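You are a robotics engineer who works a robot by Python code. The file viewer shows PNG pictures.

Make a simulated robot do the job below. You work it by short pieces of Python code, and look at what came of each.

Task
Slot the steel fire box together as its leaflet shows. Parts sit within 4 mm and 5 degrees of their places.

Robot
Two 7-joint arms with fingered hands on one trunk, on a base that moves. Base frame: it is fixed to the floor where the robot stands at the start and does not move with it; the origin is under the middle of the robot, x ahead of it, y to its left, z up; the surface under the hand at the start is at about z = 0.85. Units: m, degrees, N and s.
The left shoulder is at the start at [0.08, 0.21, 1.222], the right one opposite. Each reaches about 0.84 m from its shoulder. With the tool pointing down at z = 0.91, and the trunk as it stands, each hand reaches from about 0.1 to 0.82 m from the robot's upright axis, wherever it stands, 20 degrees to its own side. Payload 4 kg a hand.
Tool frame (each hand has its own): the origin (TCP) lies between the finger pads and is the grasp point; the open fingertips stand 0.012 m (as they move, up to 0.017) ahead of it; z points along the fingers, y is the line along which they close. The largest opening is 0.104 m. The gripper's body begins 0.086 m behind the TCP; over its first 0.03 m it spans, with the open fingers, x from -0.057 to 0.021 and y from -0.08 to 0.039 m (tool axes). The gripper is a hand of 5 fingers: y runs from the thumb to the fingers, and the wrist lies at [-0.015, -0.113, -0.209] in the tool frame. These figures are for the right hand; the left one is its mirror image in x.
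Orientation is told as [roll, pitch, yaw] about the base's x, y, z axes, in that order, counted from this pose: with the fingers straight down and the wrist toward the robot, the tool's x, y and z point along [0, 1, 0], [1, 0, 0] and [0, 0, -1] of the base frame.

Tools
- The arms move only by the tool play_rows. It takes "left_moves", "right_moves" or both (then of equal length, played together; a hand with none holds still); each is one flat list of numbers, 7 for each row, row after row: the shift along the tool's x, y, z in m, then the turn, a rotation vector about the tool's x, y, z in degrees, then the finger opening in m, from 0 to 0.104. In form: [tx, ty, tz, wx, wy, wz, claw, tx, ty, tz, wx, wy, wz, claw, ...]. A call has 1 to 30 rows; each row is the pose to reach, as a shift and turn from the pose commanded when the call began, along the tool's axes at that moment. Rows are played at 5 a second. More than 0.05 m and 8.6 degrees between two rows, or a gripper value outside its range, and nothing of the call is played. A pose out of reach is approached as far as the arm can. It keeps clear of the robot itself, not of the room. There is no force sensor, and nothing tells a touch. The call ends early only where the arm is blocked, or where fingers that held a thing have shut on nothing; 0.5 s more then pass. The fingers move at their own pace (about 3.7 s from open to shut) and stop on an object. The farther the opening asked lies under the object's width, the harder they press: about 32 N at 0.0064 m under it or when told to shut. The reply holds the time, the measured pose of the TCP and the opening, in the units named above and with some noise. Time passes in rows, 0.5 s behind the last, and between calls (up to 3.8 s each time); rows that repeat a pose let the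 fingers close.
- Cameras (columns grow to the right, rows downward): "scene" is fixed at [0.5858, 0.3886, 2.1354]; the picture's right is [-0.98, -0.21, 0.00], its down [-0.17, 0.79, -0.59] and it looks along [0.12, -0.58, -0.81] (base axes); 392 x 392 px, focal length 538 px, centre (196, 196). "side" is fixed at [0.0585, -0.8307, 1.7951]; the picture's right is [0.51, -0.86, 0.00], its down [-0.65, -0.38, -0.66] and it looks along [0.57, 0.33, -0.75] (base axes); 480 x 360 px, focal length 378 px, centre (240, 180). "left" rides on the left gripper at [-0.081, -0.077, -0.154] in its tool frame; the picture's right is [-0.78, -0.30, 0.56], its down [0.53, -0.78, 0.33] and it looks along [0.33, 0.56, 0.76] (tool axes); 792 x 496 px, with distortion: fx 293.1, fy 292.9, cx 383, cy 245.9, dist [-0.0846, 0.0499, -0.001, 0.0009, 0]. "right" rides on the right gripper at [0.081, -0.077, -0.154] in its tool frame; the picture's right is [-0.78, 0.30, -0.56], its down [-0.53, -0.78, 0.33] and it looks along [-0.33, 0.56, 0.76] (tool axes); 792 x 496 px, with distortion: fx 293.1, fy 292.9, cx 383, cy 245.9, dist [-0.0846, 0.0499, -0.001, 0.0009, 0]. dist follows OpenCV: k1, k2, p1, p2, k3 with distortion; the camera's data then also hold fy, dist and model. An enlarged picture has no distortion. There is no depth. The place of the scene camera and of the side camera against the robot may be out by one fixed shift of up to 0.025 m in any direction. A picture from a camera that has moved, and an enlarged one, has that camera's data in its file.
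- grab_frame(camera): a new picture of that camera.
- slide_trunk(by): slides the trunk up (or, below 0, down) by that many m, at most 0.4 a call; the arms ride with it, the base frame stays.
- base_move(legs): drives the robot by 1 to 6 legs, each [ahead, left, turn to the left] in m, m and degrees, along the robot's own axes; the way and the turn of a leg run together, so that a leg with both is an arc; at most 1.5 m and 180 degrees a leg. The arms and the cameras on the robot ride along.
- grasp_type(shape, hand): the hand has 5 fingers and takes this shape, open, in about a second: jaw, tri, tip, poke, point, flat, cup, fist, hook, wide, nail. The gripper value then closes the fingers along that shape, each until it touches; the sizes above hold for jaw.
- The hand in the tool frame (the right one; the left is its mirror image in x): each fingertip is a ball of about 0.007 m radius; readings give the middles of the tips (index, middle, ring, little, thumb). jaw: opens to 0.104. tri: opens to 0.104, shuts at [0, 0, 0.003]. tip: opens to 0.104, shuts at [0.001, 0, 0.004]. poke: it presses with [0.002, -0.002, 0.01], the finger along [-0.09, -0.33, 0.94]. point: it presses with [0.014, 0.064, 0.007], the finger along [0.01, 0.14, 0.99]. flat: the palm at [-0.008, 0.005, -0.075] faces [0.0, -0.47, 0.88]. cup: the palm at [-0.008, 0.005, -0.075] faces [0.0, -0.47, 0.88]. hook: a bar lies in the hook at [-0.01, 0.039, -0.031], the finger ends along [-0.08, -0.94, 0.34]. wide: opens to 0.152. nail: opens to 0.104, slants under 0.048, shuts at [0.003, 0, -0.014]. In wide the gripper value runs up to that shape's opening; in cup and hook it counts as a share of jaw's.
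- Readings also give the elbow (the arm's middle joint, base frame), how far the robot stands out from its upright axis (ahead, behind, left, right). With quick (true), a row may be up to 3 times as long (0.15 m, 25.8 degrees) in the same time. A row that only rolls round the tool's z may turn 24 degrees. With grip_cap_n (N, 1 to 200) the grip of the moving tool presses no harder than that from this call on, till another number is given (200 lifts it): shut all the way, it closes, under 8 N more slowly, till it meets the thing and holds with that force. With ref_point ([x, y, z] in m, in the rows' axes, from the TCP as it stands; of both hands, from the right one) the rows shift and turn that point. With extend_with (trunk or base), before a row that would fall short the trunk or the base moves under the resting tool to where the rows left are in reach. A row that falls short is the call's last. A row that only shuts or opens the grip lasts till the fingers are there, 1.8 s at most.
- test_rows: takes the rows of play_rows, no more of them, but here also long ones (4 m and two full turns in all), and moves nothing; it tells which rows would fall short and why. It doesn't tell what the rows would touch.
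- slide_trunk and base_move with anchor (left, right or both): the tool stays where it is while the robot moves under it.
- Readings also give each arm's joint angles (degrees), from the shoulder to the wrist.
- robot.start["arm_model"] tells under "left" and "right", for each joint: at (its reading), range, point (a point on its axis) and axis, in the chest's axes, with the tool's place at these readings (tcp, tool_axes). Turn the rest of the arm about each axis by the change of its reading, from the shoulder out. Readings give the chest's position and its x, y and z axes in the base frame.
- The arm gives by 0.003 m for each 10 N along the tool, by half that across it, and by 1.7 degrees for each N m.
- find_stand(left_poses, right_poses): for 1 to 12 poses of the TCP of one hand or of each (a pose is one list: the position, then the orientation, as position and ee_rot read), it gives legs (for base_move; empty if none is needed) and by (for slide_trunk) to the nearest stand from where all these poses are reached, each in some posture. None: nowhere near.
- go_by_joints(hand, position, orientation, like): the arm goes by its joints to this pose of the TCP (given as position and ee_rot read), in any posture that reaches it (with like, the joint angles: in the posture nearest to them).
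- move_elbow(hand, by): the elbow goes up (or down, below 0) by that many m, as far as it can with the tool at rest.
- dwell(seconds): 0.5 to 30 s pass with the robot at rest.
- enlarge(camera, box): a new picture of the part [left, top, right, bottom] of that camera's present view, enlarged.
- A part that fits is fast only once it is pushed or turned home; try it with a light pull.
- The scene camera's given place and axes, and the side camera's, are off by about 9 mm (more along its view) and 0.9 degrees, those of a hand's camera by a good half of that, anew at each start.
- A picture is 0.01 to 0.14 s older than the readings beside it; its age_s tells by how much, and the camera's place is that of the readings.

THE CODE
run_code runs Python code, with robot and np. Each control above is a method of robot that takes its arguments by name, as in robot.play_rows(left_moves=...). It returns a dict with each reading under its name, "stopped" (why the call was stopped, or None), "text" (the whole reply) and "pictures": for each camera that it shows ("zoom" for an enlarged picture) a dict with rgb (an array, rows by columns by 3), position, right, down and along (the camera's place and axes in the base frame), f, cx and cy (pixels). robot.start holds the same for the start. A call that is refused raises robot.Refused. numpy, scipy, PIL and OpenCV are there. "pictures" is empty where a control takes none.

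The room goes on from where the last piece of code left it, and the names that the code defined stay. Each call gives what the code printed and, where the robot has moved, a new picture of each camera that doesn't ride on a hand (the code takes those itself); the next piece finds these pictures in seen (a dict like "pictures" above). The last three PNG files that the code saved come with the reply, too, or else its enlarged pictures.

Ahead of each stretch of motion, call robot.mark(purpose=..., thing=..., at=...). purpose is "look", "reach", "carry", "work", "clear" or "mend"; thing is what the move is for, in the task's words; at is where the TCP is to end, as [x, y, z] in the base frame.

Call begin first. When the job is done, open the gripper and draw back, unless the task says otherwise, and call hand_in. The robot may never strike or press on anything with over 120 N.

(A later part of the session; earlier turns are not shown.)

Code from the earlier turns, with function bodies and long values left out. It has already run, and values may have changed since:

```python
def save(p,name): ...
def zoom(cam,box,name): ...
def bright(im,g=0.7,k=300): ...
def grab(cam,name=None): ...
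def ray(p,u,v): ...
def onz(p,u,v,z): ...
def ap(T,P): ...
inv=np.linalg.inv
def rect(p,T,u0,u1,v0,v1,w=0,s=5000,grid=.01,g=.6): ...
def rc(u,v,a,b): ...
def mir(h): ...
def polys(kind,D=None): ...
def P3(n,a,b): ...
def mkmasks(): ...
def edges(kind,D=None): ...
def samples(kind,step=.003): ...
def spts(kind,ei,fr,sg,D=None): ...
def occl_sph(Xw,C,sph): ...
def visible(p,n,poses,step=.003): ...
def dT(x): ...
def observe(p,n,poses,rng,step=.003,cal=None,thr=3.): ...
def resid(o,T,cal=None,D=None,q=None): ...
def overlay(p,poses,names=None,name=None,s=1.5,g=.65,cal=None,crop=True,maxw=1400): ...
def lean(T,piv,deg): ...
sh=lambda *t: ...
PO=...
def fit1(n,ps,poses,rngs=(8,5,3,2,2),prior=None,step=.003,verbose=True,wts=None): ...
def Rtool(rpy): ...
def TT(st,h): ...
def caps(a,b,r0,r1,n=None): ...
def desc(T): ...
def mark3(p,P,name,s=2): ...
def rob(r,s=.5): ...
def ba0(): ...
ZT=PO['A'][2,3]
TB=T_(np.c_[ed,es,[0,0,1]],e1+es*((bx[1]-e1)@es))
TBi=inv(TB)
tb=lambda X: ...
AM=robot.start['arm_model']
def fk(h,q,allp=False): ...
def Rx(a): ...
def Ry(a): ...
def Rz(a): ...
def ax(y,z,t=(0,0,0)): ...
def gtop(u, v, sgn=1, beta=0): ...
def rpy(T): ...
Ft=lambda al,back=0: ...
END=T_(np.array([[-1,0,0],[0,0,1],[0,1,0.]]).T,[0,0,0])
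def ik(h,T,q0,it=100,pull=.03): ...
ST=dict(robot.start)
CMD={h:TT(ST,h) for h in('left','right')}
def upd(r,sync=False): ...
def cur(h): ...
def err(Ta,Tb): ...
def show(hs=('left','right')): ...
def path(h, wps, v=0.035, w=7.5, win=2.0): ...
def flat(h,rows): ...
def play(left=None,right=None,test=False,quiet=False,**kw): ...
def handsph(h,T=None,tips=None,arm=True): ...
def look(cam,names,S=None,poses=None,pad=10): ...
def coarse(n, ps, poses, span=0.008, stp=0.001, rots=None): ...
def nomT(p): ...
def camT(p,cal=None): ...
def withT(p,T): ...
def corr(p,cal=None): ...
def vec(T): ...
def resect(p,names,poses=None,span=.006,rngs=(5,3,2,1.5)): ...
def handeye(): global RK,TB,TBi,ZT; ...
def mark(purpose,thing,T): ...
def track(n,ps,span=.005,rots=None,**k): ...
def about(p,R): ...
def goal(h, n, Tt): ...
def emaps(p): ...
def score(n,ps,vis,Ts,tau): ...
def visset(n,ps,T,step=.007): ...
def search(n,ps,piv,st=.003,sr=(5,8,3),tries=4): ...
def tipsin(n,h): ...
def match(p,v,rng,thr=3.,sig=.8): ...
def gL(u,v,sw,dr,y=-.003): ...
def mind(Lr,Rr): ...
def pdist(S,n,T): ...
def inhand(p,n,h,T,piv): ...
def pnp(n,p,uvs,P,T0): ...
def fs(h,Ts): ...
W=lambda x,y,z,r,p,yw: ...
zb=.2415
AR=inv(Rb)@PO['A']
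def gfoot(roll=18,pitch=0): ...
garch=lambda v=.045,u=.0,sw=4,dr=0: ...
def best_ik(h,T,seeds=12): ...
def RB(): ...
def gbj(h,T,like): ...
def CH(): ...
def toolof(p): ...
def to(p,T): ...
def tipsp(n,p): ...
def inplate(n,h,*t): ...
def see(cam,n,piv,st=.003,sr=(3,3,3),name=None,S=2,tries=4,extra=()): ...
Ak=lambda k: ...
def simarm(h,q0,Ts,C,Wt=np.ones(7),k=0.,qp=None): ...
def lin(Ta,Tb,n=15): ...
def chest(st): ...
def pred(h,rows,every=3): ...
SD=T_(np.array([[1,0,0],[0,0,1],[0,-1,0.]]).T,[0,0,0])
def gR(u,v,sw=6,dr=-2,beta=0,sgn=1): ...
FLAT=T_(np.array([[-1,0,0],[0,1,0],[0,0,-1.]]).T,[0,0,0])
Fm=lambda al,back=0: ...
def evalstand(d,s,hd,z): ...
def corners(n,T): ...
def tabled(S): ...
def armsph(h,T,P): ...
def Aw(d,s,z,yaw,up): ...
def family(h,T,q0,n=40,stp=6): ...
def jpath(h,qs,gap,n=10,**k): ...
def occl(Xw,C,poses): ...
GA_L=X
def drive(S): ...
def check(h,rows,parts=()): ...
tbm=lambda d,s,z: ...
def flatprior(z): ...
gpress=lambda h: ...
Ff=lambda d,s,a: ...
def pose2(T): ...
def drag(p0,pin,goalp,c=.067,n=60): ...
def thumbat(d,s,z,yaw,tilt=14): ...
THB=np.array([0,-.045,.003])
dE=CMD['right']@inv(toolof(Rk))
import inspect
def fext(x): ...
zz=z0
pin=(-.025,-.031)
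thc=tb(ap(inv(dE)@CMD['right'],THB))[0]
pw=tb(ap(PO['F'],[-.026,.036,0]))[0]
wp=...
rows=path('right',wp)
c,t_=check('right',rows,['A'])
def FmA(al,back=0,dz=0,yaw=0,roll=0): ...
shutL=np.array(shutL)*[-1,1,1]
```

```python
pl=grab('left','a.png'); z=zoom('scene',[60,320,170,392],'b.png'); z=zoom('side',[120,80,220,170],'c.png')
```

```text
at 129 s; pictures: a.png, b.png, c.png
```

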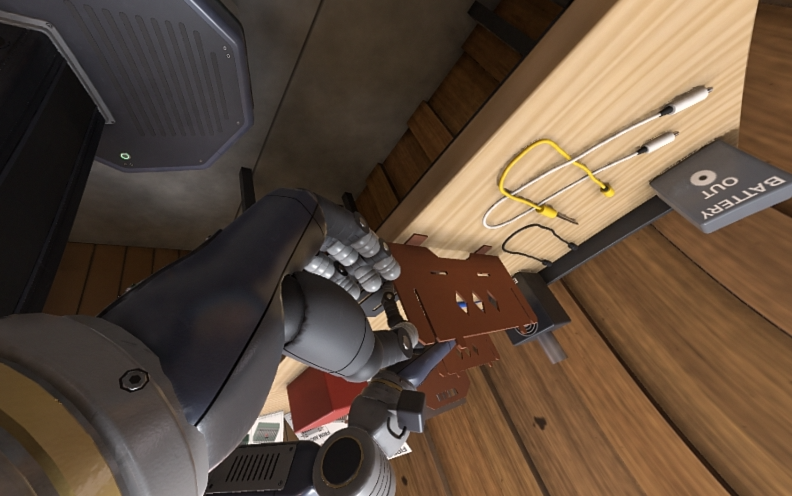

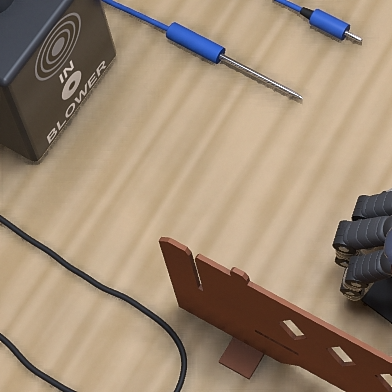

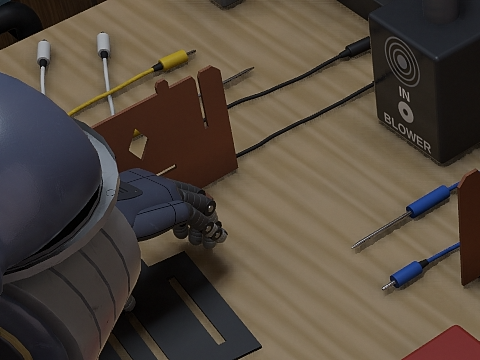

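```python
vent=np.array([[0.006,0.007,0.004],[-0.011,0.007,0.004],[-0.027,0.008,0],[-0.042,0.010,-0.012],[0,-0.008,0.003]])*[-1,1,1]
for al in(10,12,15):
    print(al,[round(tabled(handsph('left',FmA(al)@gL(.025,.008,sw,dr,y=0),vent,arm=False))[0]+.002,4) for sw,dr in((0,8),(8,8),(3,5),(3,11))])
Fp=Ff(.012,.2657,-7)
gpre=gL(.125,.008,0,0,y=0); gin=gL(.025,.008,0,3,y=0); ghold=gL(.025,.008,2,8,y=0)
wpL=[(tbm(-.005,.03,.02)@Fp@gpre,.03),(Fp@gpre,.03),(Fp@gin,.03,.02),(Fp@ghold,0),(tbm(0,0,.06)@Fp@ghold,0),(FmA(12,.03)@ghold,0),(FmA(12,0)@ghold,0)]
rows=path('left',wpL); check('left',rows,['A'])
gBt=PO['B']@gR(0,.056,sw=8,dr=-3,beta=12); print(np.round(tb(gBt[:3,3]),3), np.round((TBi@gBt)[:3,:3],2))
print(robot.find_stand(left_poses=[[float(x) for x in np.r_[T[:3,3],rpy(T)]] for T in(FmA(12,0)@ghold,Fp@gin)],right_poses=[[float(x) for x in np.r_[gBt[:3,3],rpy(gBt)]]])['text'])
```

```text
10 [np.float64(0.0027), np.float64(0.0014), np.float64(0.006), np.float64(-0.0013)]
12 [np.float64(0.0048), np.float64(0.0041), np.float64(0.0088), np.float64(0.0014)]
15 [np.float64(0.008), np.float64(0.0082), np.float64(0.0122), np.float64(0.0046)]
left elbow [[-0.43, 0.23, 0.16], [-0.46, 0.12, 0.28], [-0.14, 0.12, 0.3], [-0.44, 0.12, 0.26], [-0.35, 0.09, 0.26], [-0.33, 0.1, 0.24]] q end [ 66. -54. -40. 110.  37. -48.  96.] min marg [  1.   0. 107.  21.  92.  21.  75.] err 0.0137
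19 rows; table/side/box/grill [-0.001  0.373  0.233  0.306] other arm -0.024 {'A': np.float64(0.044)} every row is in reach
[[0.413 0.112 0.059]] [[-0.97 -0.12  0.21]
 [-0.11  0.99  0.05]
 [-0.21  0.02 -0.98]]
legs: [[0.075, -0.075, 0.0]]
by: 0.0
at 129 s; pictures: scene, side
```

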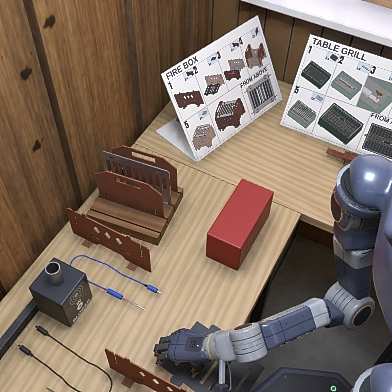

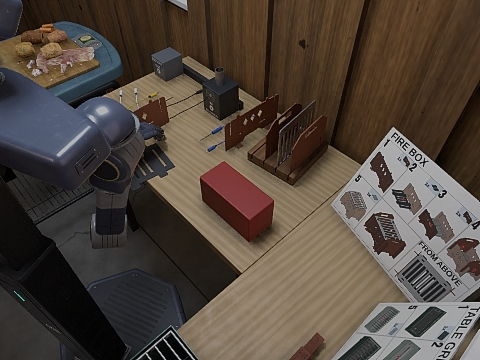

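```python
print({k:v for k,v in ST.items() if 'stand' in k or 'out' in k or 'base' in k or 'chest' in k})
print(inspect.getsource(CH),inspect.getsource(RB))
CR=inv(RB())@CH(); print(np.round(CR,3))
for h in('left','right'): print(np.round(fk(h,ST[h+'_joint angles'],True)[1],3))
def BmF(F,back=0): return F@inv(FLAT)@sh(0,-.075-back,-.0395)@END
gBh=gR(0,.083,sw=15,dr=-10,beta=12)
LP=[Fp@gpre,Fp@gin,FmA(12,0)@ghold,FmA(12,0)@gpre]
RP=[gBt,tbm(-.05,0,.04)@gBt,BmF(FmA(12),.04)@gBh,BmF(FmA(0))@gBh,CMD['right']]
def best(h,T,C,q0):
    o=[]; sg=1 if h=='left' else -1
    q,e,m,P=ik(h,inv(C)@T,q0,it=60)
    if e>.002: return (-50,q,P[3])
    for q,m,P in family(h,inv(C)@T,q,n=10,stp=14):
        el=P[3]; inb=np.hypot(max(el[0]-.02,0),max(sg*el[1]-.1,0))  # elbow from trunk
        cl=tabled(caps(*ap(C,P[[5,3]]),.05,.06)).min()
        o.append((min(m,(inb-.08)*500,cl*500),q,el))
    return max(o,key=lambda x:x[0])
import itertools,time
t0=time.time(); res=[]
for d,s,hd,dz in itertools.product((-.30,-.36,-.42),(.06,.14),(22,40,55),(0,)):
    C=TB@sh(d,s,-ZT+dz)@Rz(hd)@CR
    l=[round(best('left',T,C,[19,10,0,100,73,-50,98])[0]) for T in LP]; r=[round(best('right',T,C,[50,30,-60,90,0,-50,40])[0]) for T in RP]
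    print((d,s,hd,dz),l,r)
print(time.time()-t0)
```

```text
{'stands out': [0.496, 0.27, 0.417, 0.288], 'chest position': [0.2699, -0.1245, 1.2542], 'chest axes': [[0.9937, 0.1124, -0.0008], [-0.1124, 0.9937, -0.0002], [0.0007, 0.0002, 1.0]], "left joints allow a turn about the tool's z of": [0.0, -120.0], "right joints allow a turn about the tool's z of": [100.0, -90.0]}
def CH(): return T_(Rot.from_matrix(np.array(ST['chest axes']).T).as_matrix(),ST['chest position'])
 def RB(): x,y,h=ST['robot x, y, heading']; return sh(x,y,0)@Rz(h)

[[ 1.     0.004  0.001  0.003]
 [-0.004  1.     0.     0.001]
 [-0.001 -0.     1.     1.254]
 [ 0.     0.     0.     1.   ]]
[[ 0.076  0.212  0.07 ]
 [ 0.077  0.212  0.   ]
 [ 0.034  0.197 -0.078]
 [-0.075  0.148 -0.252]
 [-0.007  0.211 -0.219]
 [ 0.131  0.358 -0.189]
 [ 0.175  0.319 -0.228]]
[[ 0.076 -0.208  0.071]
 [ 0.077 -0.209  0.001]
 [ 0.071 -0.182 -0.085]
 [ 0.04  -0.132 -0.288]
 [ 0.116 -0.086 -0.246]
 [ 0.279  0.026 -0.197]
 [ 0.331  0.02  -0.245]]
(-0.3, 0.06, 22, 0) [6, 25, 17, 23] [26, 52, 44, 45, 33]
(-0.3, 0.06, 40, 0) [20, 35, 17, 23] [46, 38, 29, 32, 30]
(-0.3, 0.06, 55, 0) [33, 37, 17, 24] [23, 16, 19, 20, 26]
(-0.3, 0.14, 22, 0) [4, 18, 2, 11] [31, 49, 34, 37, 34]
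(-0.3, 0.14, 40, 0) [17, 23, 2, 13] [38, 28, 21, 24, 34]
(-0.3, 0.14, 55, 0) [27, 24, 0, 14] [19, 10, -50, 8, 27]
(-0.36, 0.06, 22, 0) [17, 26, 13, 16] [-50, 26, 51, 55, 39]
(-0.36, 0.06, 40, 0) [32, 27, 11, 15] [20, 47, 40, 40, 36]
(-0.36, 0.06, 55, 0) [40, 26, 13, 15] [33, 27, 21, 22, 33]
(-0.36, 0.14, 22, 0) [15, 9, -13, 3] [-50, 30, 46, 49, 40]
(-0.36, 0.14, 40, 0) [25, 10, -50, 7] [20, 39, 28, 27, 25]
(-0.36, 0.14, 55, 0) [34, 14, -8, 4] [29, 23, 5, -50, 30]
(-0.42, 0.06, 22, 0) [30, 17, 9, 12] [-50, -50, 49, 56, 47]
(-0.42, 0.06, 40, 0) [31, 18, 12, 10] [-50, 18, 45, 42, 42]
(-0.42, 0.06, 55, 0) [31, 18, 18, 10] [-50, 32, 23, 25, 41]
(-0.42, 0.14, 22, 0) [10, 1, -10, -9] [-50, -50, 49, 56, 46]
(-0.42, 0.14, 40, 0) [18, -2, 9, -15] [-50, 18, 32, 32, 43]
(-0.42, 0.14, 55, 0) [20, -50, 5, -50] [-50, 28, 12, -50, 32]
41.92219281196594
at 129 s; pictures: none, as the robot has not moved
```

```python
z=zoom('scene',[200,190,392,392],'a.png'); z2=zoom('side',[0,160,270,360],'b.png')
save(bright(z['rgb'],.5,290),'a.png'); save(bright(z2['rgb'],.45,290),'b.png')
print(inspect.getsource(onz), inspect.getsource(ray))
pl=dict(grab('left'),cam='left'); save(bright(pl['rgb'],.5,290),'c.png')
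print(tb([0,0,0]))
```

```text
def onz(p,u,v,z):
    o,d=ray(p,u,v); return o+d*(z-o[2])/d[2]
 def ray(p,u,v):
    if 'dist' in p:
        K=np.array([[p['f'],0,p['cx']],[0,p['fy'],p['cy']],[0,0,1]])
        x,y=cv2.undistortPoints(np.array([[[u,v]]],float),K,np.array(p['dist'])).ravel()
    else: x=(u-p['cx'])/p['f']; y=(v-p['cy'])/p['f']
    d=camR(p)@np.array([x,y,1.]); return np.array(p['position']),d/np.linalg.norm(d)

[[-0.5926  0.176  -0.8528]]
at 129 s; pictures: a.png, b.png, c.png
```

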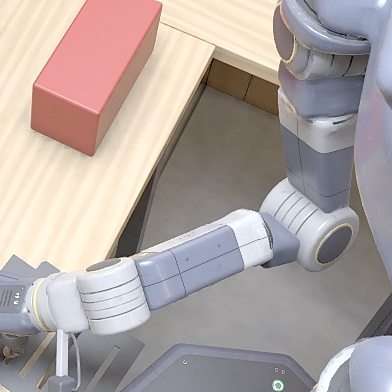

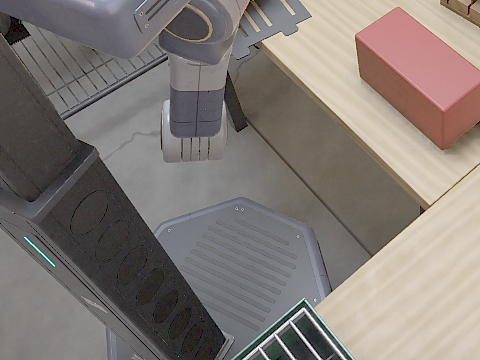

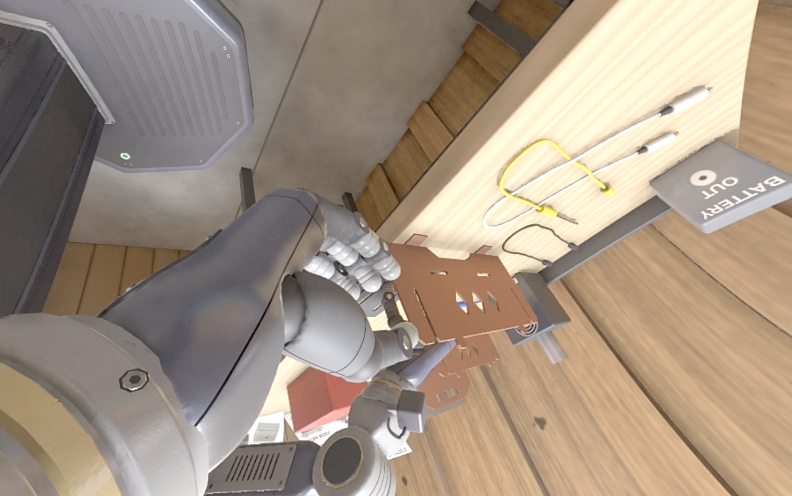

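```python
for uv in((247,168),(350,193),(472,10)): print('leg',np.round(tb(onz(pl,*uv,0)),3))
print('zb',zb if np.isscalar(zb) else type(zb), tb(AR[:3,3]) if hasattr(AR,'shape') else None, AR[2,3])
zt=AR[2,3]
out=[(150,0),(205,5),(243,25),(254,125),(240,150),(205,168),(120,172),(75,165),(55,150)]
for zt in(.25,.3,.35): print(zt,np.round(ap(inv(RB()),np.array([onz(pl,*uv,zt) for uv in out]))[:,:2],2).tolist())
```

```text
leg [[ 0.058 -0.212 -0.853]]
leg [[ 0.561 -0.215 -0.853]]
leg [[ 0.545  0.666 -0.853]]
zb 0.2415 [[-0.5118  0.2004 -0.5903]] 0.2625098853441528
0.25 [[0.11, 0.15], [0.19, 0.16], [0.26, 0.14], [0.25, -0.1], [0.21, -0.18], [0.1, -0.24], [-0.1, -0.24], [-0.18, -0.21], [-0.19, -0.17]]
0.3 [[0.11, 0.17], [0.2, 0.18], [0.26, 0.15], [0.25, -0.07], [0.21, -0.14], [0.11, -0.2], [-0.08, -0.2], [-0.15, -0.17], [-0.16, -0.13]]
0.35 [[0.12, 0.18], [0.2, 0.19], [0.26, 0.17], [0.25, -0.04], [0.21, -0.11], [0.12, -0.16], [-0.06, -0.16], [-0.12, -0.14], [-0.13, -0.1]]
at 129 s; pictures: none, as the robot has not moved
```

```python
def drive(S,anchor=None):
    D=inv(RB())@S; th=np.arctan2(D[1,0],D[0,0]); d=D[:2,3]; c,s_=np.cos(-th/2),np.sin(-th/2); k=1 if abs(th)<1e-3 else (th/2)/np.sin(th/2)
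    keep=dict(CMD); kw={'anchor':anchor} if anchor else {}
    r=robot.base_move(legs=[[float(k*(c*d[0]-s_*d[1])),float(k*(s_*d[0]+c*d[1])),float(np.degrees(th))]],**kw); upd(r,True); drive.keep=keep; print(r['text'][:300]); show()
    for h in CMD: print(h,'moved',np.round(err(TBi@cur(h),TBi@keep[h]),1))
S=TB@sh(-.31,.06,-ZT)@Rz(40)
o=[]; q=ST['right_joint angles']
for Sx in lin(RB(),S,8):
    q,P,e=simarm('right',q,[CMD['right']],Sx@CR)[0]; o.append((np.round(q).tolist(),np.round(tb(P[3])[0],2).tolist(),np.round(tabled(armsph('right',CMD['right'],P)),3).tolist()))
for x in o: print(x)
```

```text
([78.0, -18.0, -114.0, 96.0, -49.0, -68.0, 45.0], [-0.21, 0.02, 0.11], [-0.007, 0.241, 0.195, 0.204])
([79.0, -18.0, -113.0, 96.0, -49.0, -68.0, 45.0], [-0.21, 0.02, 0.11], [-0.007, 0.239, 0.193, 0.203])
([80.0, -19.0, -112.0, 96.0, -50.0, -68.0, 46.0], [-0.2, 0.01, 0.11], [-0.007, 0.238, 0.192, 0.202])
([81.0, -19.0, -112.0, 96.0, -51.0, -69.0, 46.0], [-0.2, 0.01, 0.12], [-0.007, 0.236, 0.19, 0.201])
([82.0, -19.0, -111.0, 96.0, -51.0, -69.0, 47.0], [-0.2, 0.01, 0.12], [-0.007, 0.235, 0.189, 0.2])
([83.0, -19.0, -111.0, 96.0, -52.0, -69.0, 47.0], [-0.2, 0.01, 0.12], [-0.007, 0.234, 0.188, 0.199])
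([85.0, -20.0, -110.0, 96.0, -53.0, -69.0, 48.0], [-0.2, 0.01, 0.12], [-0.007, 0.233, 0.187, 0.199])
([86.0, -20.0, -110.0, 96.0, -53.0, -69.0, 48.0], [-0.2, 0.01, 0.12], [-0.007, 0.233, 0.186, 0.199])
at 129 s; pictures: none, as the robot has not moved
```

```python
mark('reach','floor plate',CMD['right']); drive(S,anchor='right')
p=see('right','F',(0,0,0),st=.003,sr=(.3,.3,3),name='a.png'); print(pose2(PO['F'])); print(desc(TBi@RB()))
```

```text
t: 133.2
left_position: [0.4305, 0.1445, 0.9626]
left_ee_rot: [179.8, 86.9, -18.0]
left_finger_gap: 0.0303
left_shape: jaw
left_fingertips: [[-0.0062, 0.0218, 0.003], [0.0108, 0.0216, 0.004], [0.0286, 0.022, -0.0004], [0.0423, 0.0239, -0.0122], [-0.0004, -0.023, 0.003]]
left_joint angles: [14.7, -31
t 133.2 stopped None chest [0.2442, -0.1847, 1.2539] [0.2463, -0.1851, 24.1]
left tb [-0.2159  0.4299  0.1097] rot [179.8, 86.9, -18.0] gap 0.0303 err [0. 0. 0. 0. 0. 0.] q [14.7, -31.4, 36.2, 124.1, 74.0, -90.9, 98.4] elb [-0.47  0.13  0.16]
right tb [0.0914 0.3087 0.0161] rot [-0.1, -9.9, -0.6] gap 0.0738 err [0. 0. 0. 0. 0. 0.] q [85.8, -19.9, -110.7, 96.5, -53.3, -70.4, 48.5] elb [-0.19  0.01  0.12]
left moved [-115.9  -20.1   -0.3   -0.    -0.1   17.6]
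right moved [-0.8  0.2  1.8 -0.1  0.1 -0.1]
F scores [0.07] F [('right', 397, 0.16)]
F vs guess [-3.23  2.69 -0.3   0.   -0.03  1.8 ] | pos [ 0.019   0.2674 -0.0019] yaw 173.19 uz -0.04 wz -89.94 vz 0.05
tips in F [[-105.9, 71.2, -19.8], [-113.1, 55.8, -19.7], [-116.7, 39.8, -23.5], [-122.9, 25.9, -37.8], [-26.7, 32.3, -6.1]]
  tcp in F [-67.34  49.24 -16.08] x [0.369 0.929 0.002] z [-0.158  0.061  0.986]
[ 0.019   0.2674 -6.8064]
pos [-0.3059  0.0631 -0.8529] yaw 39.52 uz -0.01 wz 89.99 vz 0.00
at 133 s; pictures: scene, side, a.png
```

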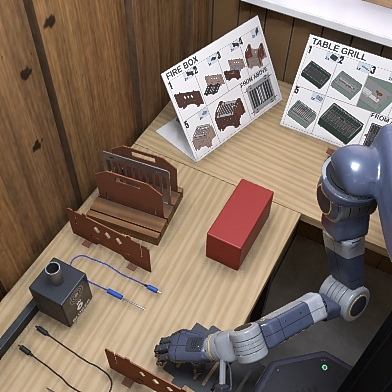

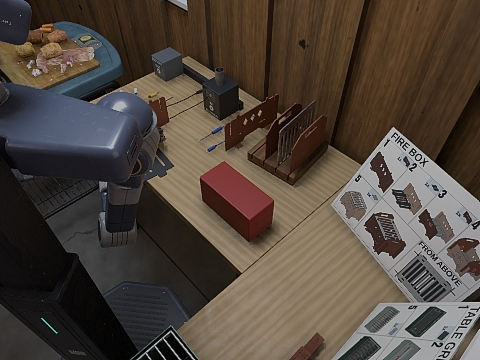

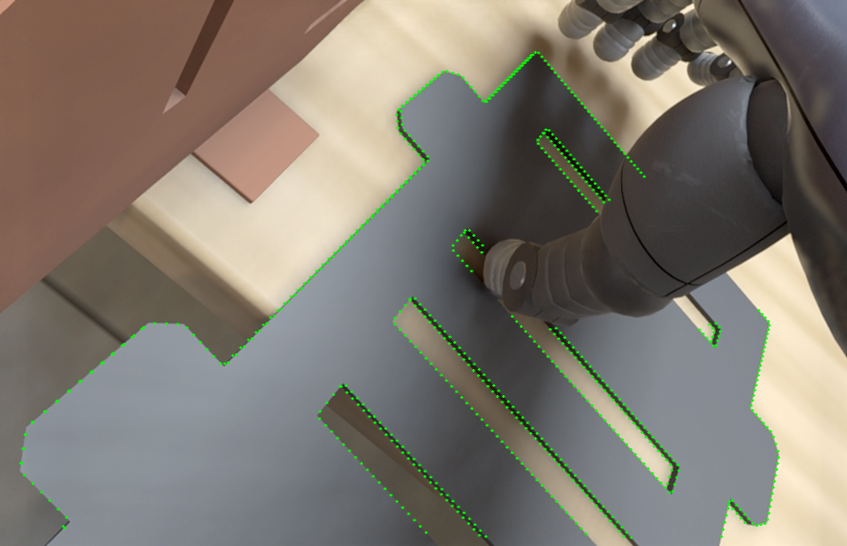

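```python
Fp=Ff(.012,.2675,-5.5); Fp=tbm(0,0,-.0005)@Fp
gpre=gL(.128,.008,0,0,y=0)
wpL=[(Fp@gpre,.03),(Fp@gin,.03,.02),(Fp@ghold,0),(tbm(0,0,.06)@Fp@ghold,0),(FmA(12,.03)@ghold,0),(FmA(12,0)@ghold,0)]
rows=path('left',wpL); check('left',rows,['A'])
o=pred('left',rows); print([np.round(ap(inv(CH()),P[3]),2).tolist() for q,P,e in o[::3]])
for q,m,P in family('left',inv(CH())@Fp@gpre,o[5][0],n=12,stp=12): print(np.round(q),round(m),np.round(P[3],2))
```

```text
left elbow [[-0.48, 0.13, 0.16], [-0.5, 0.08, 0.21], [-0.49, 0.08, 0.2], [-0.47, 0.1, 0.17], [-0.42, 0.11, 0.16], [-0.39, 0.14, 0.13]] q end [ 56. -25. -63.  99.  30. -46. 129.] min marg [51. 19. 84. 22. 91. 27. 43.] err 0.0000
20 rows; table/side/box/grill [-0.001  0.334  0.233  0.279] other arm -0.025 {'A': np.float64(0.044)} every row is in reach
left elbow [[-0.48, 0.13, 0.16], [-0.5, 0.09, 0.2], [-0.5, 0.07, 0.21], [-0.48, 0.08, 0.19], [-0.47, 0.1, 0.17], [-0.45, 0.1, 0.17], [-0.39, 0.13, 0.14], [-0.39, 0.14, 0.13]] q end [ 56. -25. -63.  99.  30. -46. 129.] min marg [51. 19. 84. 22. 91. 27. 43.] err 0.0000
[[[-0.09, 0.16, -0.24]], [[-0.13, 0.14, -0.2]], [[-0.14, 0.13, -0.19]], [[-0.12, 0.13, -0.21]], [[-0.1, 0.13, -0.23]], [[-0.09, 0.11, -0.23]], [[-0.02, 0.11, -0.27]]]
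[106. -63. -11. 114.  20. -95.  32.] 1 [ 0.15 -0.06 -0.12]
[ 98. -62. -12. 114.  25. -92.  38.] 4 [ 0.11 -0.06 -0.12]
[ 90. -60. -13. 114.  30. -89.  45.] 6 [ 0.07 -0.06 -0.13]
[ 81. -59. -13. 114.  34. -85.  51.] 7 [ 0.03 -0.05 -0.14]
[ 73. -57. -14. 114.  38. -81.  57.] 9 [-0.   -0.04 -0.15]
[ 65. -55. -14. 114.  42. -76.  63.] 11 [-0.04 -0.02 -0.15]
[ 56. -54. -13. 114.  45. -71.  68.] 12 [-0.07  0.   -0.16]
[ 47. -52. -13. 114.  48. -66.  73.] 14 [-0.1   0.03 -0.17]
[ 38. -50. -12. 114.  50. -60.  79.] 16 [-0.12  0.06 -0.18]
[ 29. -49. -11. 114.  52. -55.  84.] 17 [-0.13  0.1  -0.18]
[ 20. -48.  -9. 114.  53. -50.  89.] 18 [-0.15  0.13 -0.19]
[ 11. -47.  -7. 114.  54. -44.  95.] 19 [-0.15  0.17 -0.19]
[  2. -46.  -5. 114.  54. -39. 100.] 20 [-0.15  0.2  -0.19]
[ -6. -46.  -4. 114.  53. -34. 107.] 20 [-0.15  0.24 -0.2 ]
[-14. -46.  -2. 114.  51. -29. 113.] 20 [-0.14  0.27 -0.2 ]
[-22. -45.   0. 114.  48. -25. 121.] 21 [-0.13  0.3  -0.2 ]
[-28. -46.   2. 114.  43. -22. 129.] 20 [-0.12  0.32 -0.2 ]
[-34. -46.   3. 114.  38. -19. 138.] 20 [-0.11  0.34 -0.2 ]
[-39. -46.   4. 114.  32. -18. 146.] 20 [-0.1   0.35 -0.2 ]
[-43. -46.   5. 114.  25. -16. 155.] 17 [-0.09  0.37 -0.19]
[-46. -46.   6. 114.  18. -15. 164.] 8 [-0.08  0.38 -0.19]
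at 133 s; pictures: scene, side
```

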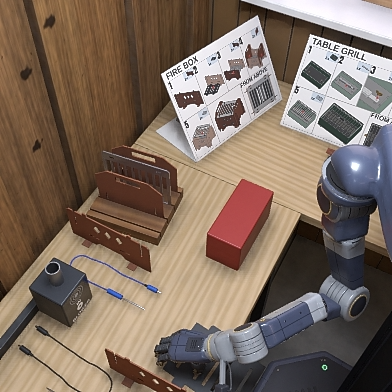

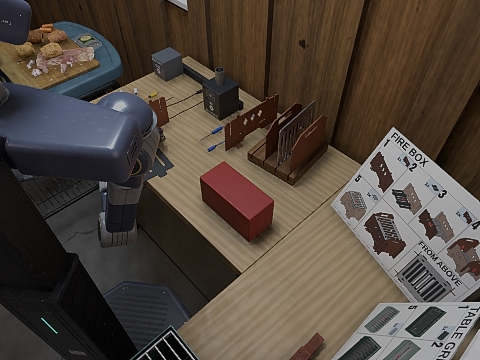

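```python
rl=path('left',[(Fp@gpre,.03)]); rr=path('right',[(tbm(-.0072,0,-.0003)@CMD['right'],None,.002)])
mark('reach','floor plate',Fp@gpre); play(left=rl,right=rr)
PO['F']=Fp
pR=see('right','F',(0,0,0),st=.003,sr=(.3,.3,3),name='a.png'); print(pose2(PO['F'])); FR=PO['F'].copy()
pL=see('left','F',(0,0,0),st=.004,sr=(1,1,2),name='b.png'); print(pose2(PO['F']))
```

```text
t 136.0 stopped None chest [0.2445, -0.1852, 1.2536] [0.2464, -0.1851, 24.1]
left tb [-0.1169  0.288  -0.0006] rot [-108.2, 89.7, 51.0] gap 0.0303 err [ 0.7  0.   0.5  0.3 -0.1  0.1] q [17.4, -48.0, -8.2, 113.7, 54.4, -47.6, 89.5] elb [-0.51  0.08  0.22]
right tb [0.0863 0.3081 0.0173] rot [-0.2, -9.6, -0.7] gap 0.0754 err [ 2.1 -0.6  1.5 -0.2  0.3 -0.1] q [84.4, -19.7, -110.5, 97.0, -53.5, -71.4, 49.1] elb [-0.19  0.01  0.12]
F scores [0.07] F [('right', 409, 0.18)]
F vs guess [ 0.91  0.11 -0.8   0.08  0.    1.03] | pos [ 0.0129  0.2676 -0.0019] yaw 175.53 uz 0.01 wz -89.92 vz 0.08
tips in F [[-107.3, 66.1, -20.4], [-113.9, 50.4, -20.3], [-116.8, 34.3, -24.0], [-122.5, 20.2, -38.4], [-26.0, 31.8, -6.1]]
  tcp in F [-67.88  45.71 -16.73] x [0.331 0.944 0.002] z [-0.158  0.053  0.986]
[ 0.0129  0.2676 -4.4725]
F scores [0.08] F [('left', 496, 0.13)]
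F vs guess [ 2.14  0.2   2.72 -0.1  -0.08 -0.03] | pos [0.015  0.2678 0.0008] yaw 175.50 uz -0.08 wz -89.92 vz -0.02
tips in F [[129.5, 17.6, 21.3], [128.8, 0.5, 21.2], [133.5, -17.2, 21.7], [145.5, -30.7, 23.6], [129.7, 11.6, -23.5]]
  tcp in F [132.7   11.31  -0.48] x [ 0.016 -1.     0.005] z [-1.    -0.016 -0.002]
[ 0.015   0.2678 -4.4982]
at 136 s; pictures: scene, side, a.png, b.png
```

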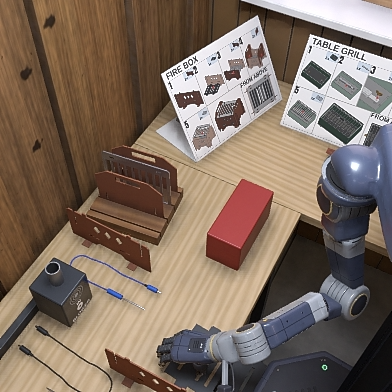

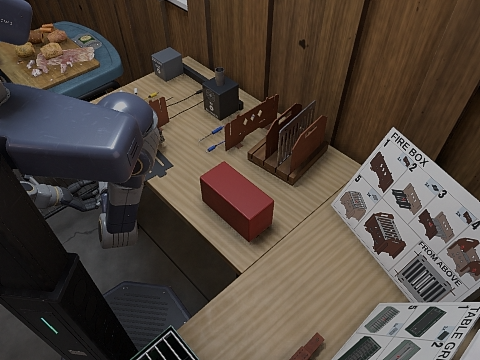

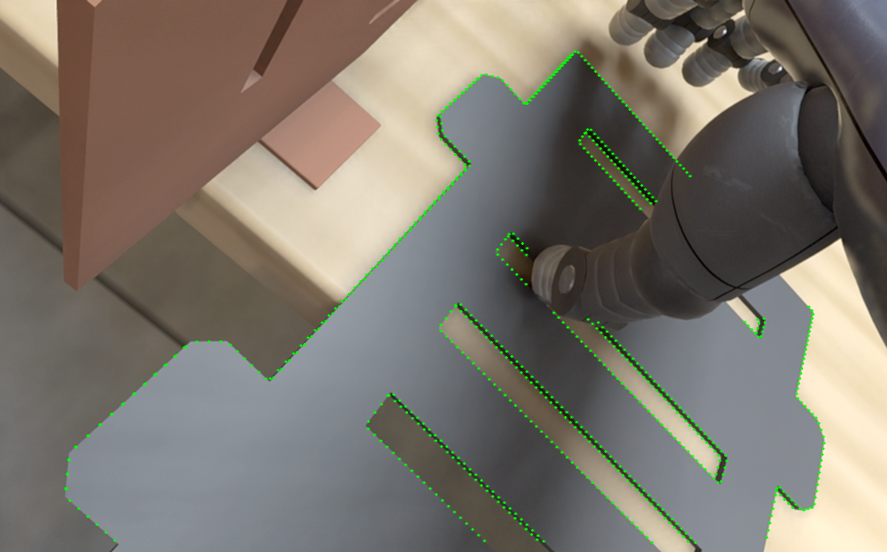

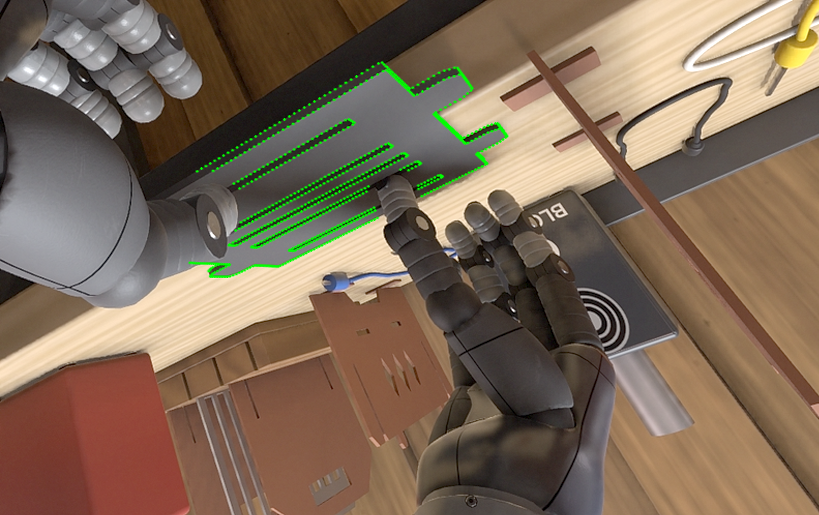

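```python
gin=gL(.0255,.008,1,3,y=0)
Tin=to(pL,PO['F']@gin)
rows=path('left',[(to(pL,PO['F']@gL(.045,.008,0,1,y=0)),.026,.025),(Tin,.016,.008)]); c,t_=check('left',rows,['A'])
if 'every row' in t_:
    mark('reach','floor plate',Tin); play(left=rows)
    pL=see('left','F',(0,0,0),st=.003,sr=(1,1,2),name='b.png'); print(pose2(PO['F']))
    grab('right','a.png')
```

```text
left elbow [[-0.51, 0.08, 0.21], [-0.47, 0.09, 0.18], [-0.46, 0.1, 0.17]] q end [ 29. -36. -32. 104.  37. -40. 105.] min marg [ 78.  19. 115.  34. 112.  67.  67.] err 0.0000
8 rows; table/side/box/grill [-0.     0.335  0.248  0.283] other arm 0.033 {'A': np.float64(0.091)} every row is in reach
t 138.0 stopped None chest [0.2444, -0.185, 1.2536] [0.2463, -0.185, 24.1]
left tb [-0.012   0.2779 -0.0028] rot [-164.2, 87.2, -4.0] gap 0.0175 err [ 1.9  1.3 -1.2  0.   0.2  0.2] q [25.0, -35.3, -30.9, 104.4, 36.3, -38.0, 108.2] elb [-0.47  0.11  0.16]
F scores [0.17] F [('left', 349, 0.11)]
F vs guess [-2.61 -0.45  0.23  0.01  0.1   0.25] | pos [0.0124 0.2674 0.001 ] yaw 175.76 uz 0.03 wz -89.97 vz -0.01
tips in F [[23.1, 15.3, 14.7], [22.6, -1.7, 15.4], [27.3, -18.8, 17.0], [38.3, -33.9, 19.4], [25.6, 8.2, -15.0]]
  tcp in F [27.48  8.59  0.61] x [ 0.003 -1.     0.013] z [-0.999 -0.004 -0.048]
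[ 0.0124  0.2674 -4.2435]
at 138 s; pictures: scene, side, b.png, a.png
```

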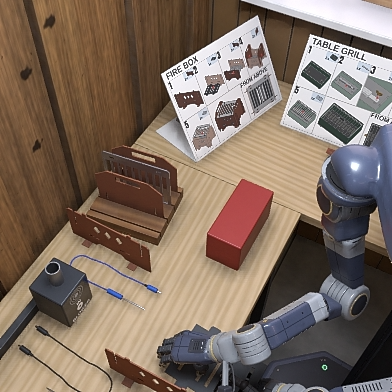

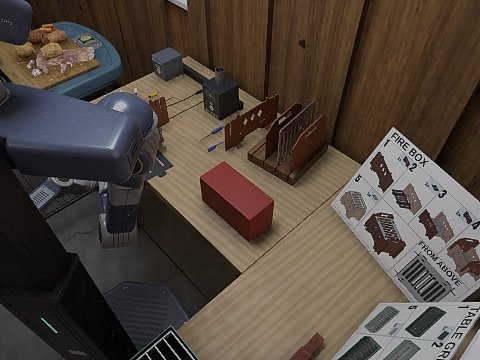

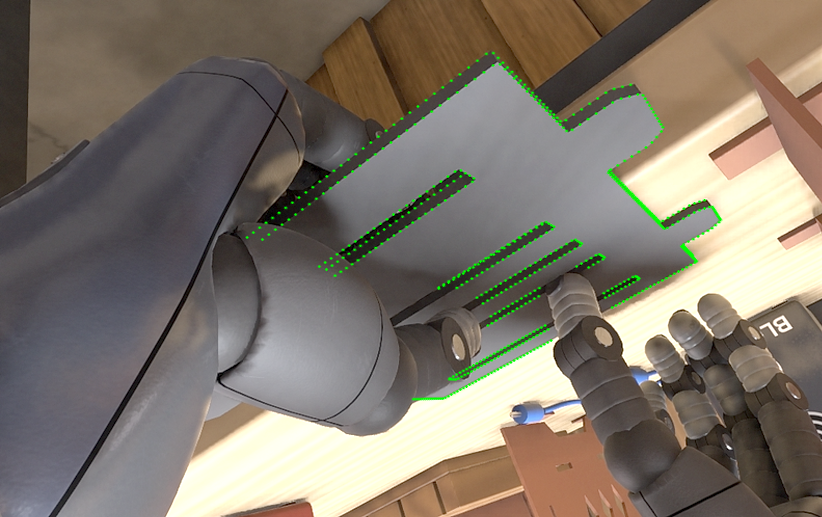

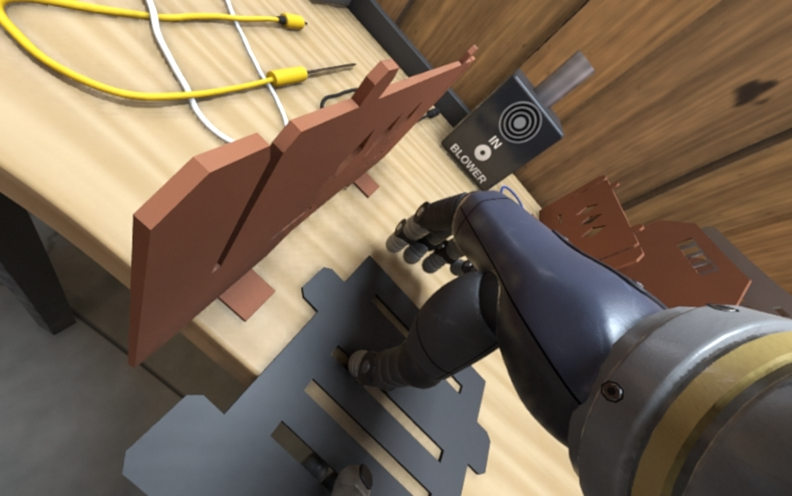

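```python
Tc=to(pL,PO['F']@gL(.0253,.008,1.5,6,y=-.0003))
rows=path('left',[(Tc,0.0,None,2)]); rows=[(T,0.0) for T,g_ in rows]; rows+=[rows[-1]]*2
mark('reach','floor plate',Tc); play(left=rows,grip_cap_n=22)
pL=see('left','F',(0.025,0,0),st=.002,sr=(2,2,2),name='b.png'); print(pose2(PO['F'])); print(ST['left_fingertips'])
grab('right','a.png')
```

```text
t 140.3 stopped None chest [0.2457, -0.1841, 1.254] [0.2464, -0.185, 24.1]
left tb [-0.0139  0.275  -0.0026] rot [-162.1, 84.0, -1.5] gap 0.0 err [ 0.6 -1.1 -1.   0.4  0.4  0.3] q [21.5, -35.2, -28.7, 102.6, 43.6, -33.4, 102.5] elb [-0.48  0.11  0.17]
F scores [0.12] F [('left', 373, 0.12)]
F vs guess [ 1.07 -1.91  0.16  0.09 -0.02  0.03] | pos [0.0135 0.2655 0.0012] yaw 175.78 uz 0.02 wz -89.92 vz 0.08
tips in F [[26.3, 12.8, 3.9], [23.9, -3.3, 5.6], [28.5, -18.4, 5.8], [40.2, -35.0, 5.8], [27.2, 7.8, -5.5]]
  tcp in F [28.58  8.29  0.69] x [-0.004 -1.     0.031] z [-0.995  0.    -0.099]
[ 0.0135  0.2655 -4.218 ]
[[-0.0044, 0.0036, 0.002], [0.0118, 0.005, 0.0042], [0.0268, 0.0042, -0.0004], [0.0434, 0.0026, -0.0121], [0.0003, -0.006, 0.002]]
at 140 s; pictures: scene, side, b.png, a.png
```

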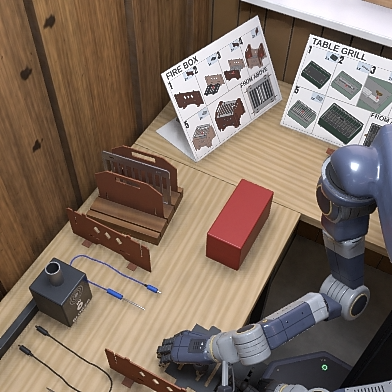

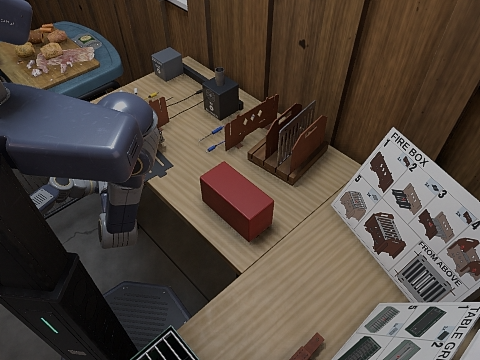

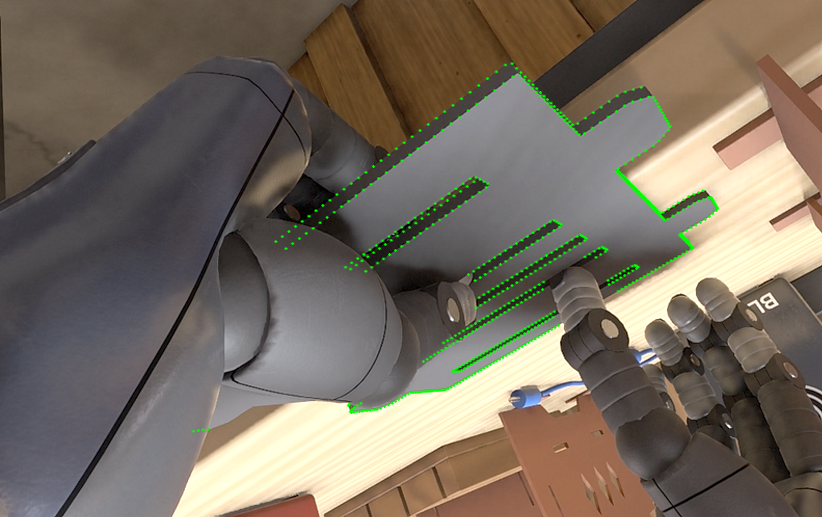

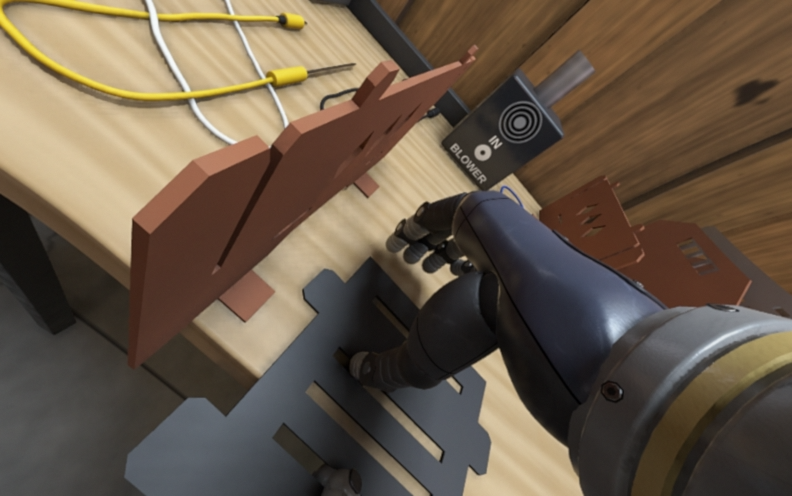

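```python
Rv=gBt.copy(); Rv[:3,3]=ap(TB,[.20,.16,.15])[0]
wpR=[(tbm(0,-.004,.025)@CMD['right'],.07,.02),(Rv,.05)]
rows=path('right',wpR+[(tbm(-.06,0,.10)@gBt,.05),(tbm(0,0,.06)@gBt,.05),(gBt,.03),(tbm(-.01,0,.04)@gBt,0),(BmF(FmA(12),.04)@gBh,0)]); check('right',rows,['A','B','E1'])
```

```text
right elbow [[-0.19, 0.01, 0.12], [-0.16, -0.03, 0.1], [-0.11, -0.1, 0.11], [-0.01, -0.01, 0.12], [0.08, -0.02, 0.17], [0.11, -0.03, 0.2], [0.07, -0.02, 0.16], [-0.0, -0.01, 0.13], [-0.04, -0.01, 0.11], [-0.04, -0.01, 0.11]] q end [  12.   20.   -9.  116.   32. -111.  -56.] min marg [  1.  46.  35.  21. 111.   4.  80.] err 0.1066
33 rows; table/side/box/grill [ 0.     0.117 -0.012  0.096] other arm 0.037 {'A': np.float64(0.044), 'B': np.float64(-0.006), 'E1': np.float64(0.037)} right hand would fall short: row 8, 9, 10, 11, 12, 13, 14, 15, 16, 17, 18, 19, 20, 21, 22, 23, 24, 25, 26, 27, 28, 29, 30 (row 8: joint 1 at its end (1 is at the shoulder); short by 0.011 m and 4.0 degrees; another posture of the arm reaches the last pose; with extend_with the robot looks for a place from which the rows are in reach)
at 140 s; pictures: scene, side
```

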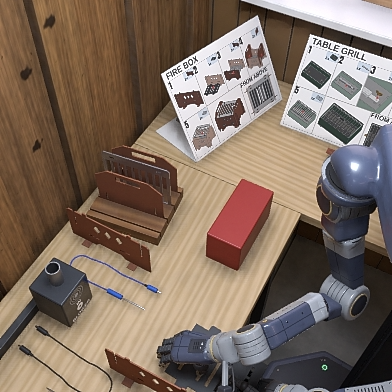

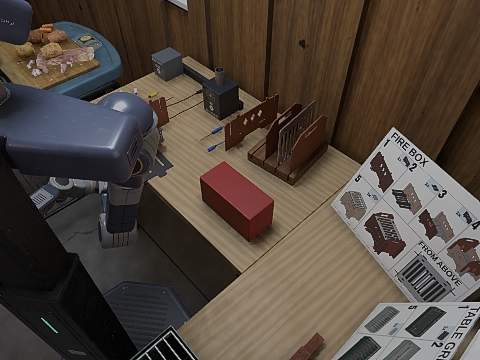

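```python
C=CH()
def fam(h,T,q0,n=14,stp=14):
    q,e,m,P=ik(h,inv(C)@T,q0,it=100)
    print('err %.4f'%e)
    for q,m,P in family(h,inv(C)@T,q,n=n,stp=stp)[::2]: print('  ',np.round(q),round(m),np.round(tb(ap(C,P[3]))[0],2),np.round(tabled(armsph(h,T,ap(C,P)))[1:3],2))
fam('right',tbm(0,0,.04)@CMD['right'],ST['right_joint angles'],n=24)
for T in(Rv,gBt,BmF(FmA(12),.0)@gBh): fam('right',T,[30,60,-30,100,0,-50,0])
```

```text
err 0.0000
   [ 100.  -17. -131.  101.  -49.  -81.   48.] 7 [-0.16  0.01  0.11] [0.23 0.17]
   [  87.  -25. -112.  101.  -56.  -74.   42.] 20 [-0.21  0.03  0.13] [0.25 0.2 ]
   [ 81. -38. -95. 101. -64. -62.  35.] 26 [-0.27  0.06  0.16] [0.3  0.24]
   [ 81. -54. -82. 101. -73. -47.  28.] 12 [-0.31  0.1   0.23] [0.36 0.25]
err 0.0000
   [  64.  119. -128.  109.  159.  -14.  -77.] 5 [ 0.11 -0.17  0.56] [0.38 0.11]
   [  67.  115. -122.  109.  139.  -17.  -60.] 9 [ 0.11 -0.19  0.54] [0.38 0.11]
   [  72.  108. -115.  109.  119.  -23.  -45.] 16 [ 0.12 -0.21  0.5 ] [0.38 0.11]
   [  76.   96. -105.  109.  102.  -34.  -36.] 28 [ 0.11 -0.24  0.44] [0.37 0.11]
   [ 78.  81. -94. 109.  90. -50. -34.] 29 [ 0.1  -0.25  0.36] [0.3  0.11]
   [ 78.  65. -83. 109.  79. -66. -36.] 29 [ 0.08 -0.23  0.27] [0.21 0.1 ]
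   [ 74.  50. -69. 109.  69. -81. -40.] 33 [ 0.06 -0.19  0.2 ] [0.16 0.03]
   [ 64.  38. -52. 109.  60. -93. -46.] 22 [ 0.04 -0.14  0.16] [ 0.14 -0.  ]
   [  50.   31.  -34.  109.   51. -102.  -52.] 13 [ 0.02 -0.09  0.14] [0.16 0.  ]
   [  35.   27.  -14.  109.   44. -108.  -58.] 7 [ 0.01 -0.04  0.13] [0.19 0.01]
   [  18.   27.    6.  109.   36. -113.  -64.] 2 [-0.   -0.    0.13] [0.23 0.01]
err 0.0000
   [  55.   89. -128.   48.  163.  -47. -102.] 1 [ 0.17 -0.14  0.41] [0.31 0.14]
   [  58.   83. -112.   48.  142.  -51.  -94.] 22 [ 0.16 -0.16  0.37] [0.31 0.14]
   [ 60.  76. -96.  48. 122. -56. -88.] 42 [ 0.15 -0.17  0.33] [0.28 0.14]
   [ 59.  69. -79.  48. 103. -63. -85.] 46 [ 0.14 -0.16  0.29] [0.25 0.11]
   [ 57.  61. -60.  48.  85. -71. -84.] 44 [ 0.13 -0.14  0.25] [0.22 0.08]
   [ 51.  56. -40.  48.  69. -78. -86.] 37 [ 0.12 -0.11  0.22] [0.21 0.05]
   [ 43.  52. -20.  48.  53. -84. -89.] 31 [ 0.11 -0.07  0.2 ] [0.22 0.03]
   [ 35.  51.   1.  48.  38. -89. -94.] 26 [ 0.11 -0.03  0.2 ] [0.24 0.02]
   [  26.   52.   21.   48.   23.  -92. -100.] 23 [0.1  0.01 0.2 ] [0.28 0.03]
   [  19.   56.   42.   48.    7.  -94. -107.] 21 [0.11 0.05 0.22] [0.31 0.06]
   [  14.   62.   61.   48.  -11.  -94. -114.] 21 [0.11 0.08 0.25] [0.31 0.09]
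   [  11.   69.   79.   48.  -28.  -91. -121.] 24 [0.12 0.1  0.29] [0.31 0.13]
err 0.0000
   [  31.  123. -139.  111.  122.   -4.  -26.] 1 [ 0.13 -0.03  0.58] [0.38 0.19]
   [  36.  119. -134.  111.  103.   -9.  -10.] 5 [ 0.14 -0.05  0.56] [0.38 0.19]
   [  44.  109. -122.  111.   89.  -22.   -5.] 15 [ 0.16 -0.09  0.51] [0.38 0.19]
   [  51.   95. -109.  111.   81.  -38.   -8.] 29 [ 0.17 -0.13  0.43] [0.38 0.19]
   [ 55.  78. -97. 111.  73. -54. -13.] 36 [ 0.16 -0.15  0.34] [0.3  0.17]
   [ 56.  61. -86. 111.  64. -70. -20.] 36 [ 0.13 -0.14  0.26] [0.22 0.08]
   [ 52.  46. -73. 111.  55. -84. -28.] 31 [ 0.09 -0.11  0.19] [0.18 0.02]
   [ 43.  33. -56. 111.  46. -94. -37.] 21 [ 0.04 -0.07  0.15] [ 0.18 -0.01]
   [  29.   26.  -37.  111.   38. -101.  -44.] 14 [ 0.   -0.04  0.13] [0.19 0.01]
   [  13.   23.  -17.  111.   31. -105.  -51.] 10 [-0.02 -0.01  0.12] [0.22 0.03]
   [  -4.   22.    3.  111.   25. -108.  -57.] 7 [-0.05  0.02  0.12] [0.24 0.05]
   [ -21.   23.   23.  111.   19. -111.  -63.] 4 [-0.07  0.04  0.12] [0.27 0.08]
   [ -36.   27.   42.  111.   10. -113.  -71.] 2 [-0.1   0.08  0.13] [0.3  0.11]
at 140 s; pictures: none, as the robot has not moved
```

```python
def jcheck(h,qa,qb,parts,n=12):
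    C=CH(); oth=handsph('left' if h=='right' else 'right')
    for t in np.linspace(0,1,n):
        q=np.array(qa)*(1-t)+np.array(qb)*t; F,P,_=fk(h,q,True); T=C@F; S=armsph(h,T,ap(C,P))
        print(np.round(tb(T[:3,3])[0],2),'elb',np.round(tb(ap(C,P[3]))[0],2),np.round(tabled(S),2),{n_:round(float(pdist(S,n_,PO[n_])),3) for n_ in parts},'oth %.2f'%(np.linalg.norm(S[:,None,:3]-oth[None,:,:3],axis=2)-S[:,None,3]-oth[None,:,3]).min())
Rup=tbm(.01,-.04,.075)@CMD['right']
rows=path('right',[(tbm(0,-.002,.02)@CMD['right'],.07,.02),(Rup,.05)]); o=pred('right',rows); check('right',rows,['A'])
qv=ik('right',inv(CH())@Rv,[78,81,-94,109,90,-50,-34],pull=0)[0]
jcheck('right',o[-1][0],qv,['A','B','F'])
pS=dict(grab('scene'),cam='scene'); pD=dict(grab('side'),cam='side')
```

```text
right elbow [[-0.2, 0.01, 0.12], [-0.2, 0.01, 0.12], [-0.2, 0.01, 0.12]] q end [  86.  -21. -111.  112.  -51.  -80.   35.] min marg [ 21.  45.  36.  35. 111.  35. 123.] err 0.0000
right elbow [[-0.2, 0.01, 0.12], [-0.2, 0.01, 0.12], [-0.2, 0.01, 0.12]] q end [  86.  -21. -111.  112.  -51.  -80.   35.] min marg [ 21.  45.  36.  35. 111.  35. 123.] err 0.0000
5 rows; table/side/box/grill [0.    0.231 0.188 0.198] other arm 0.037 {'A': np.float64(0.044)} every row is in reach
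[0.09 0.27 0.09] elb [-0.2   0.01  0.12] [0.07 0.24 0.19 0.2 ] {'A': 0.084, 'B': 0.175, 'F': 0.067} oth 0.08
[0.1  0.26 0.06] elb [-0.17 -0.02  0.11] [0.04 0.2  0.15 0.18] {'A': 0.079, 'B': 0.171, 'F': 0.04} oth 0.07
[0.11 0.26 0.04] elb [-0.13 -0.06  0.1 ] [0.02 0.17 0.11 0.17] {'A': 0.081, 'B': 0.166, 'F': 0.019} oth 0.08
[0.12 0.24 0.02] elb [-0.1  -0.09  0.1 ] [0.01 0.14 0.08 0.15] {'A': 0.088, 'B': 0.157, 'F': 0.004} oth 0.09
[0.13 0.23 0.01] elb [-0.06 -0.12  0.11] [-0.    0.12  0.05  0.16] {'A': 0.1, 'B': 0.142, 'F': -0.003} oth 0.11
[0.14 0.21 0.01] elb [-0.03 -0.15  0.13] [-0.    0.11  0.03  0.16] {'A': 0.114, 'B': 0.127, 'F': 0.012} oth 0.14
[0.16 0.19 0.02] elb [ 0.   -0.18  0.16] [0.   0.12 0.02 0.18] {'A': 0.129, 'B': 0.11, 'F': 0.038} oth 0.16
[0.17 0.18 0.03] elb [ 0.03 -0.2   0.19] [0.02 0.14 0.03 0.19] {'A': 0.143, 'B': 0.098, 'F': 0.055} oth 0.17
[0.18 0.17 0.05] elb [ 0.06 -0.22  0.22] [0.04 0.17 0.05 0.21] {'A': 0.154, 'B': 0.094, 'F': 0.071} oth 0.19
[0.19 0.16 0.08] elb [ 0.08 -0.24  0.27] [0.07 0.21 0.09 0.23] {'A': 0.161, 'B': 0.085, 'F': 0.093} oth 0.20
[0.2  0.16 0.11] elb [ 0.09 -0.25  0.31] [0.1  0.25 0.1  0.25] {'A': 0.166, 'B': 0.074, 'F': 0.121} oth 0.22
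[0.2  0.16 0.15] elb [ 0.1  -0.25  0.36] [0.14 0.3  0.11 0.26] {'A': 0.168, 'B': 0.083, 'F': 0.153} oth 0.24
at 140 s; pictures: scene, side
```

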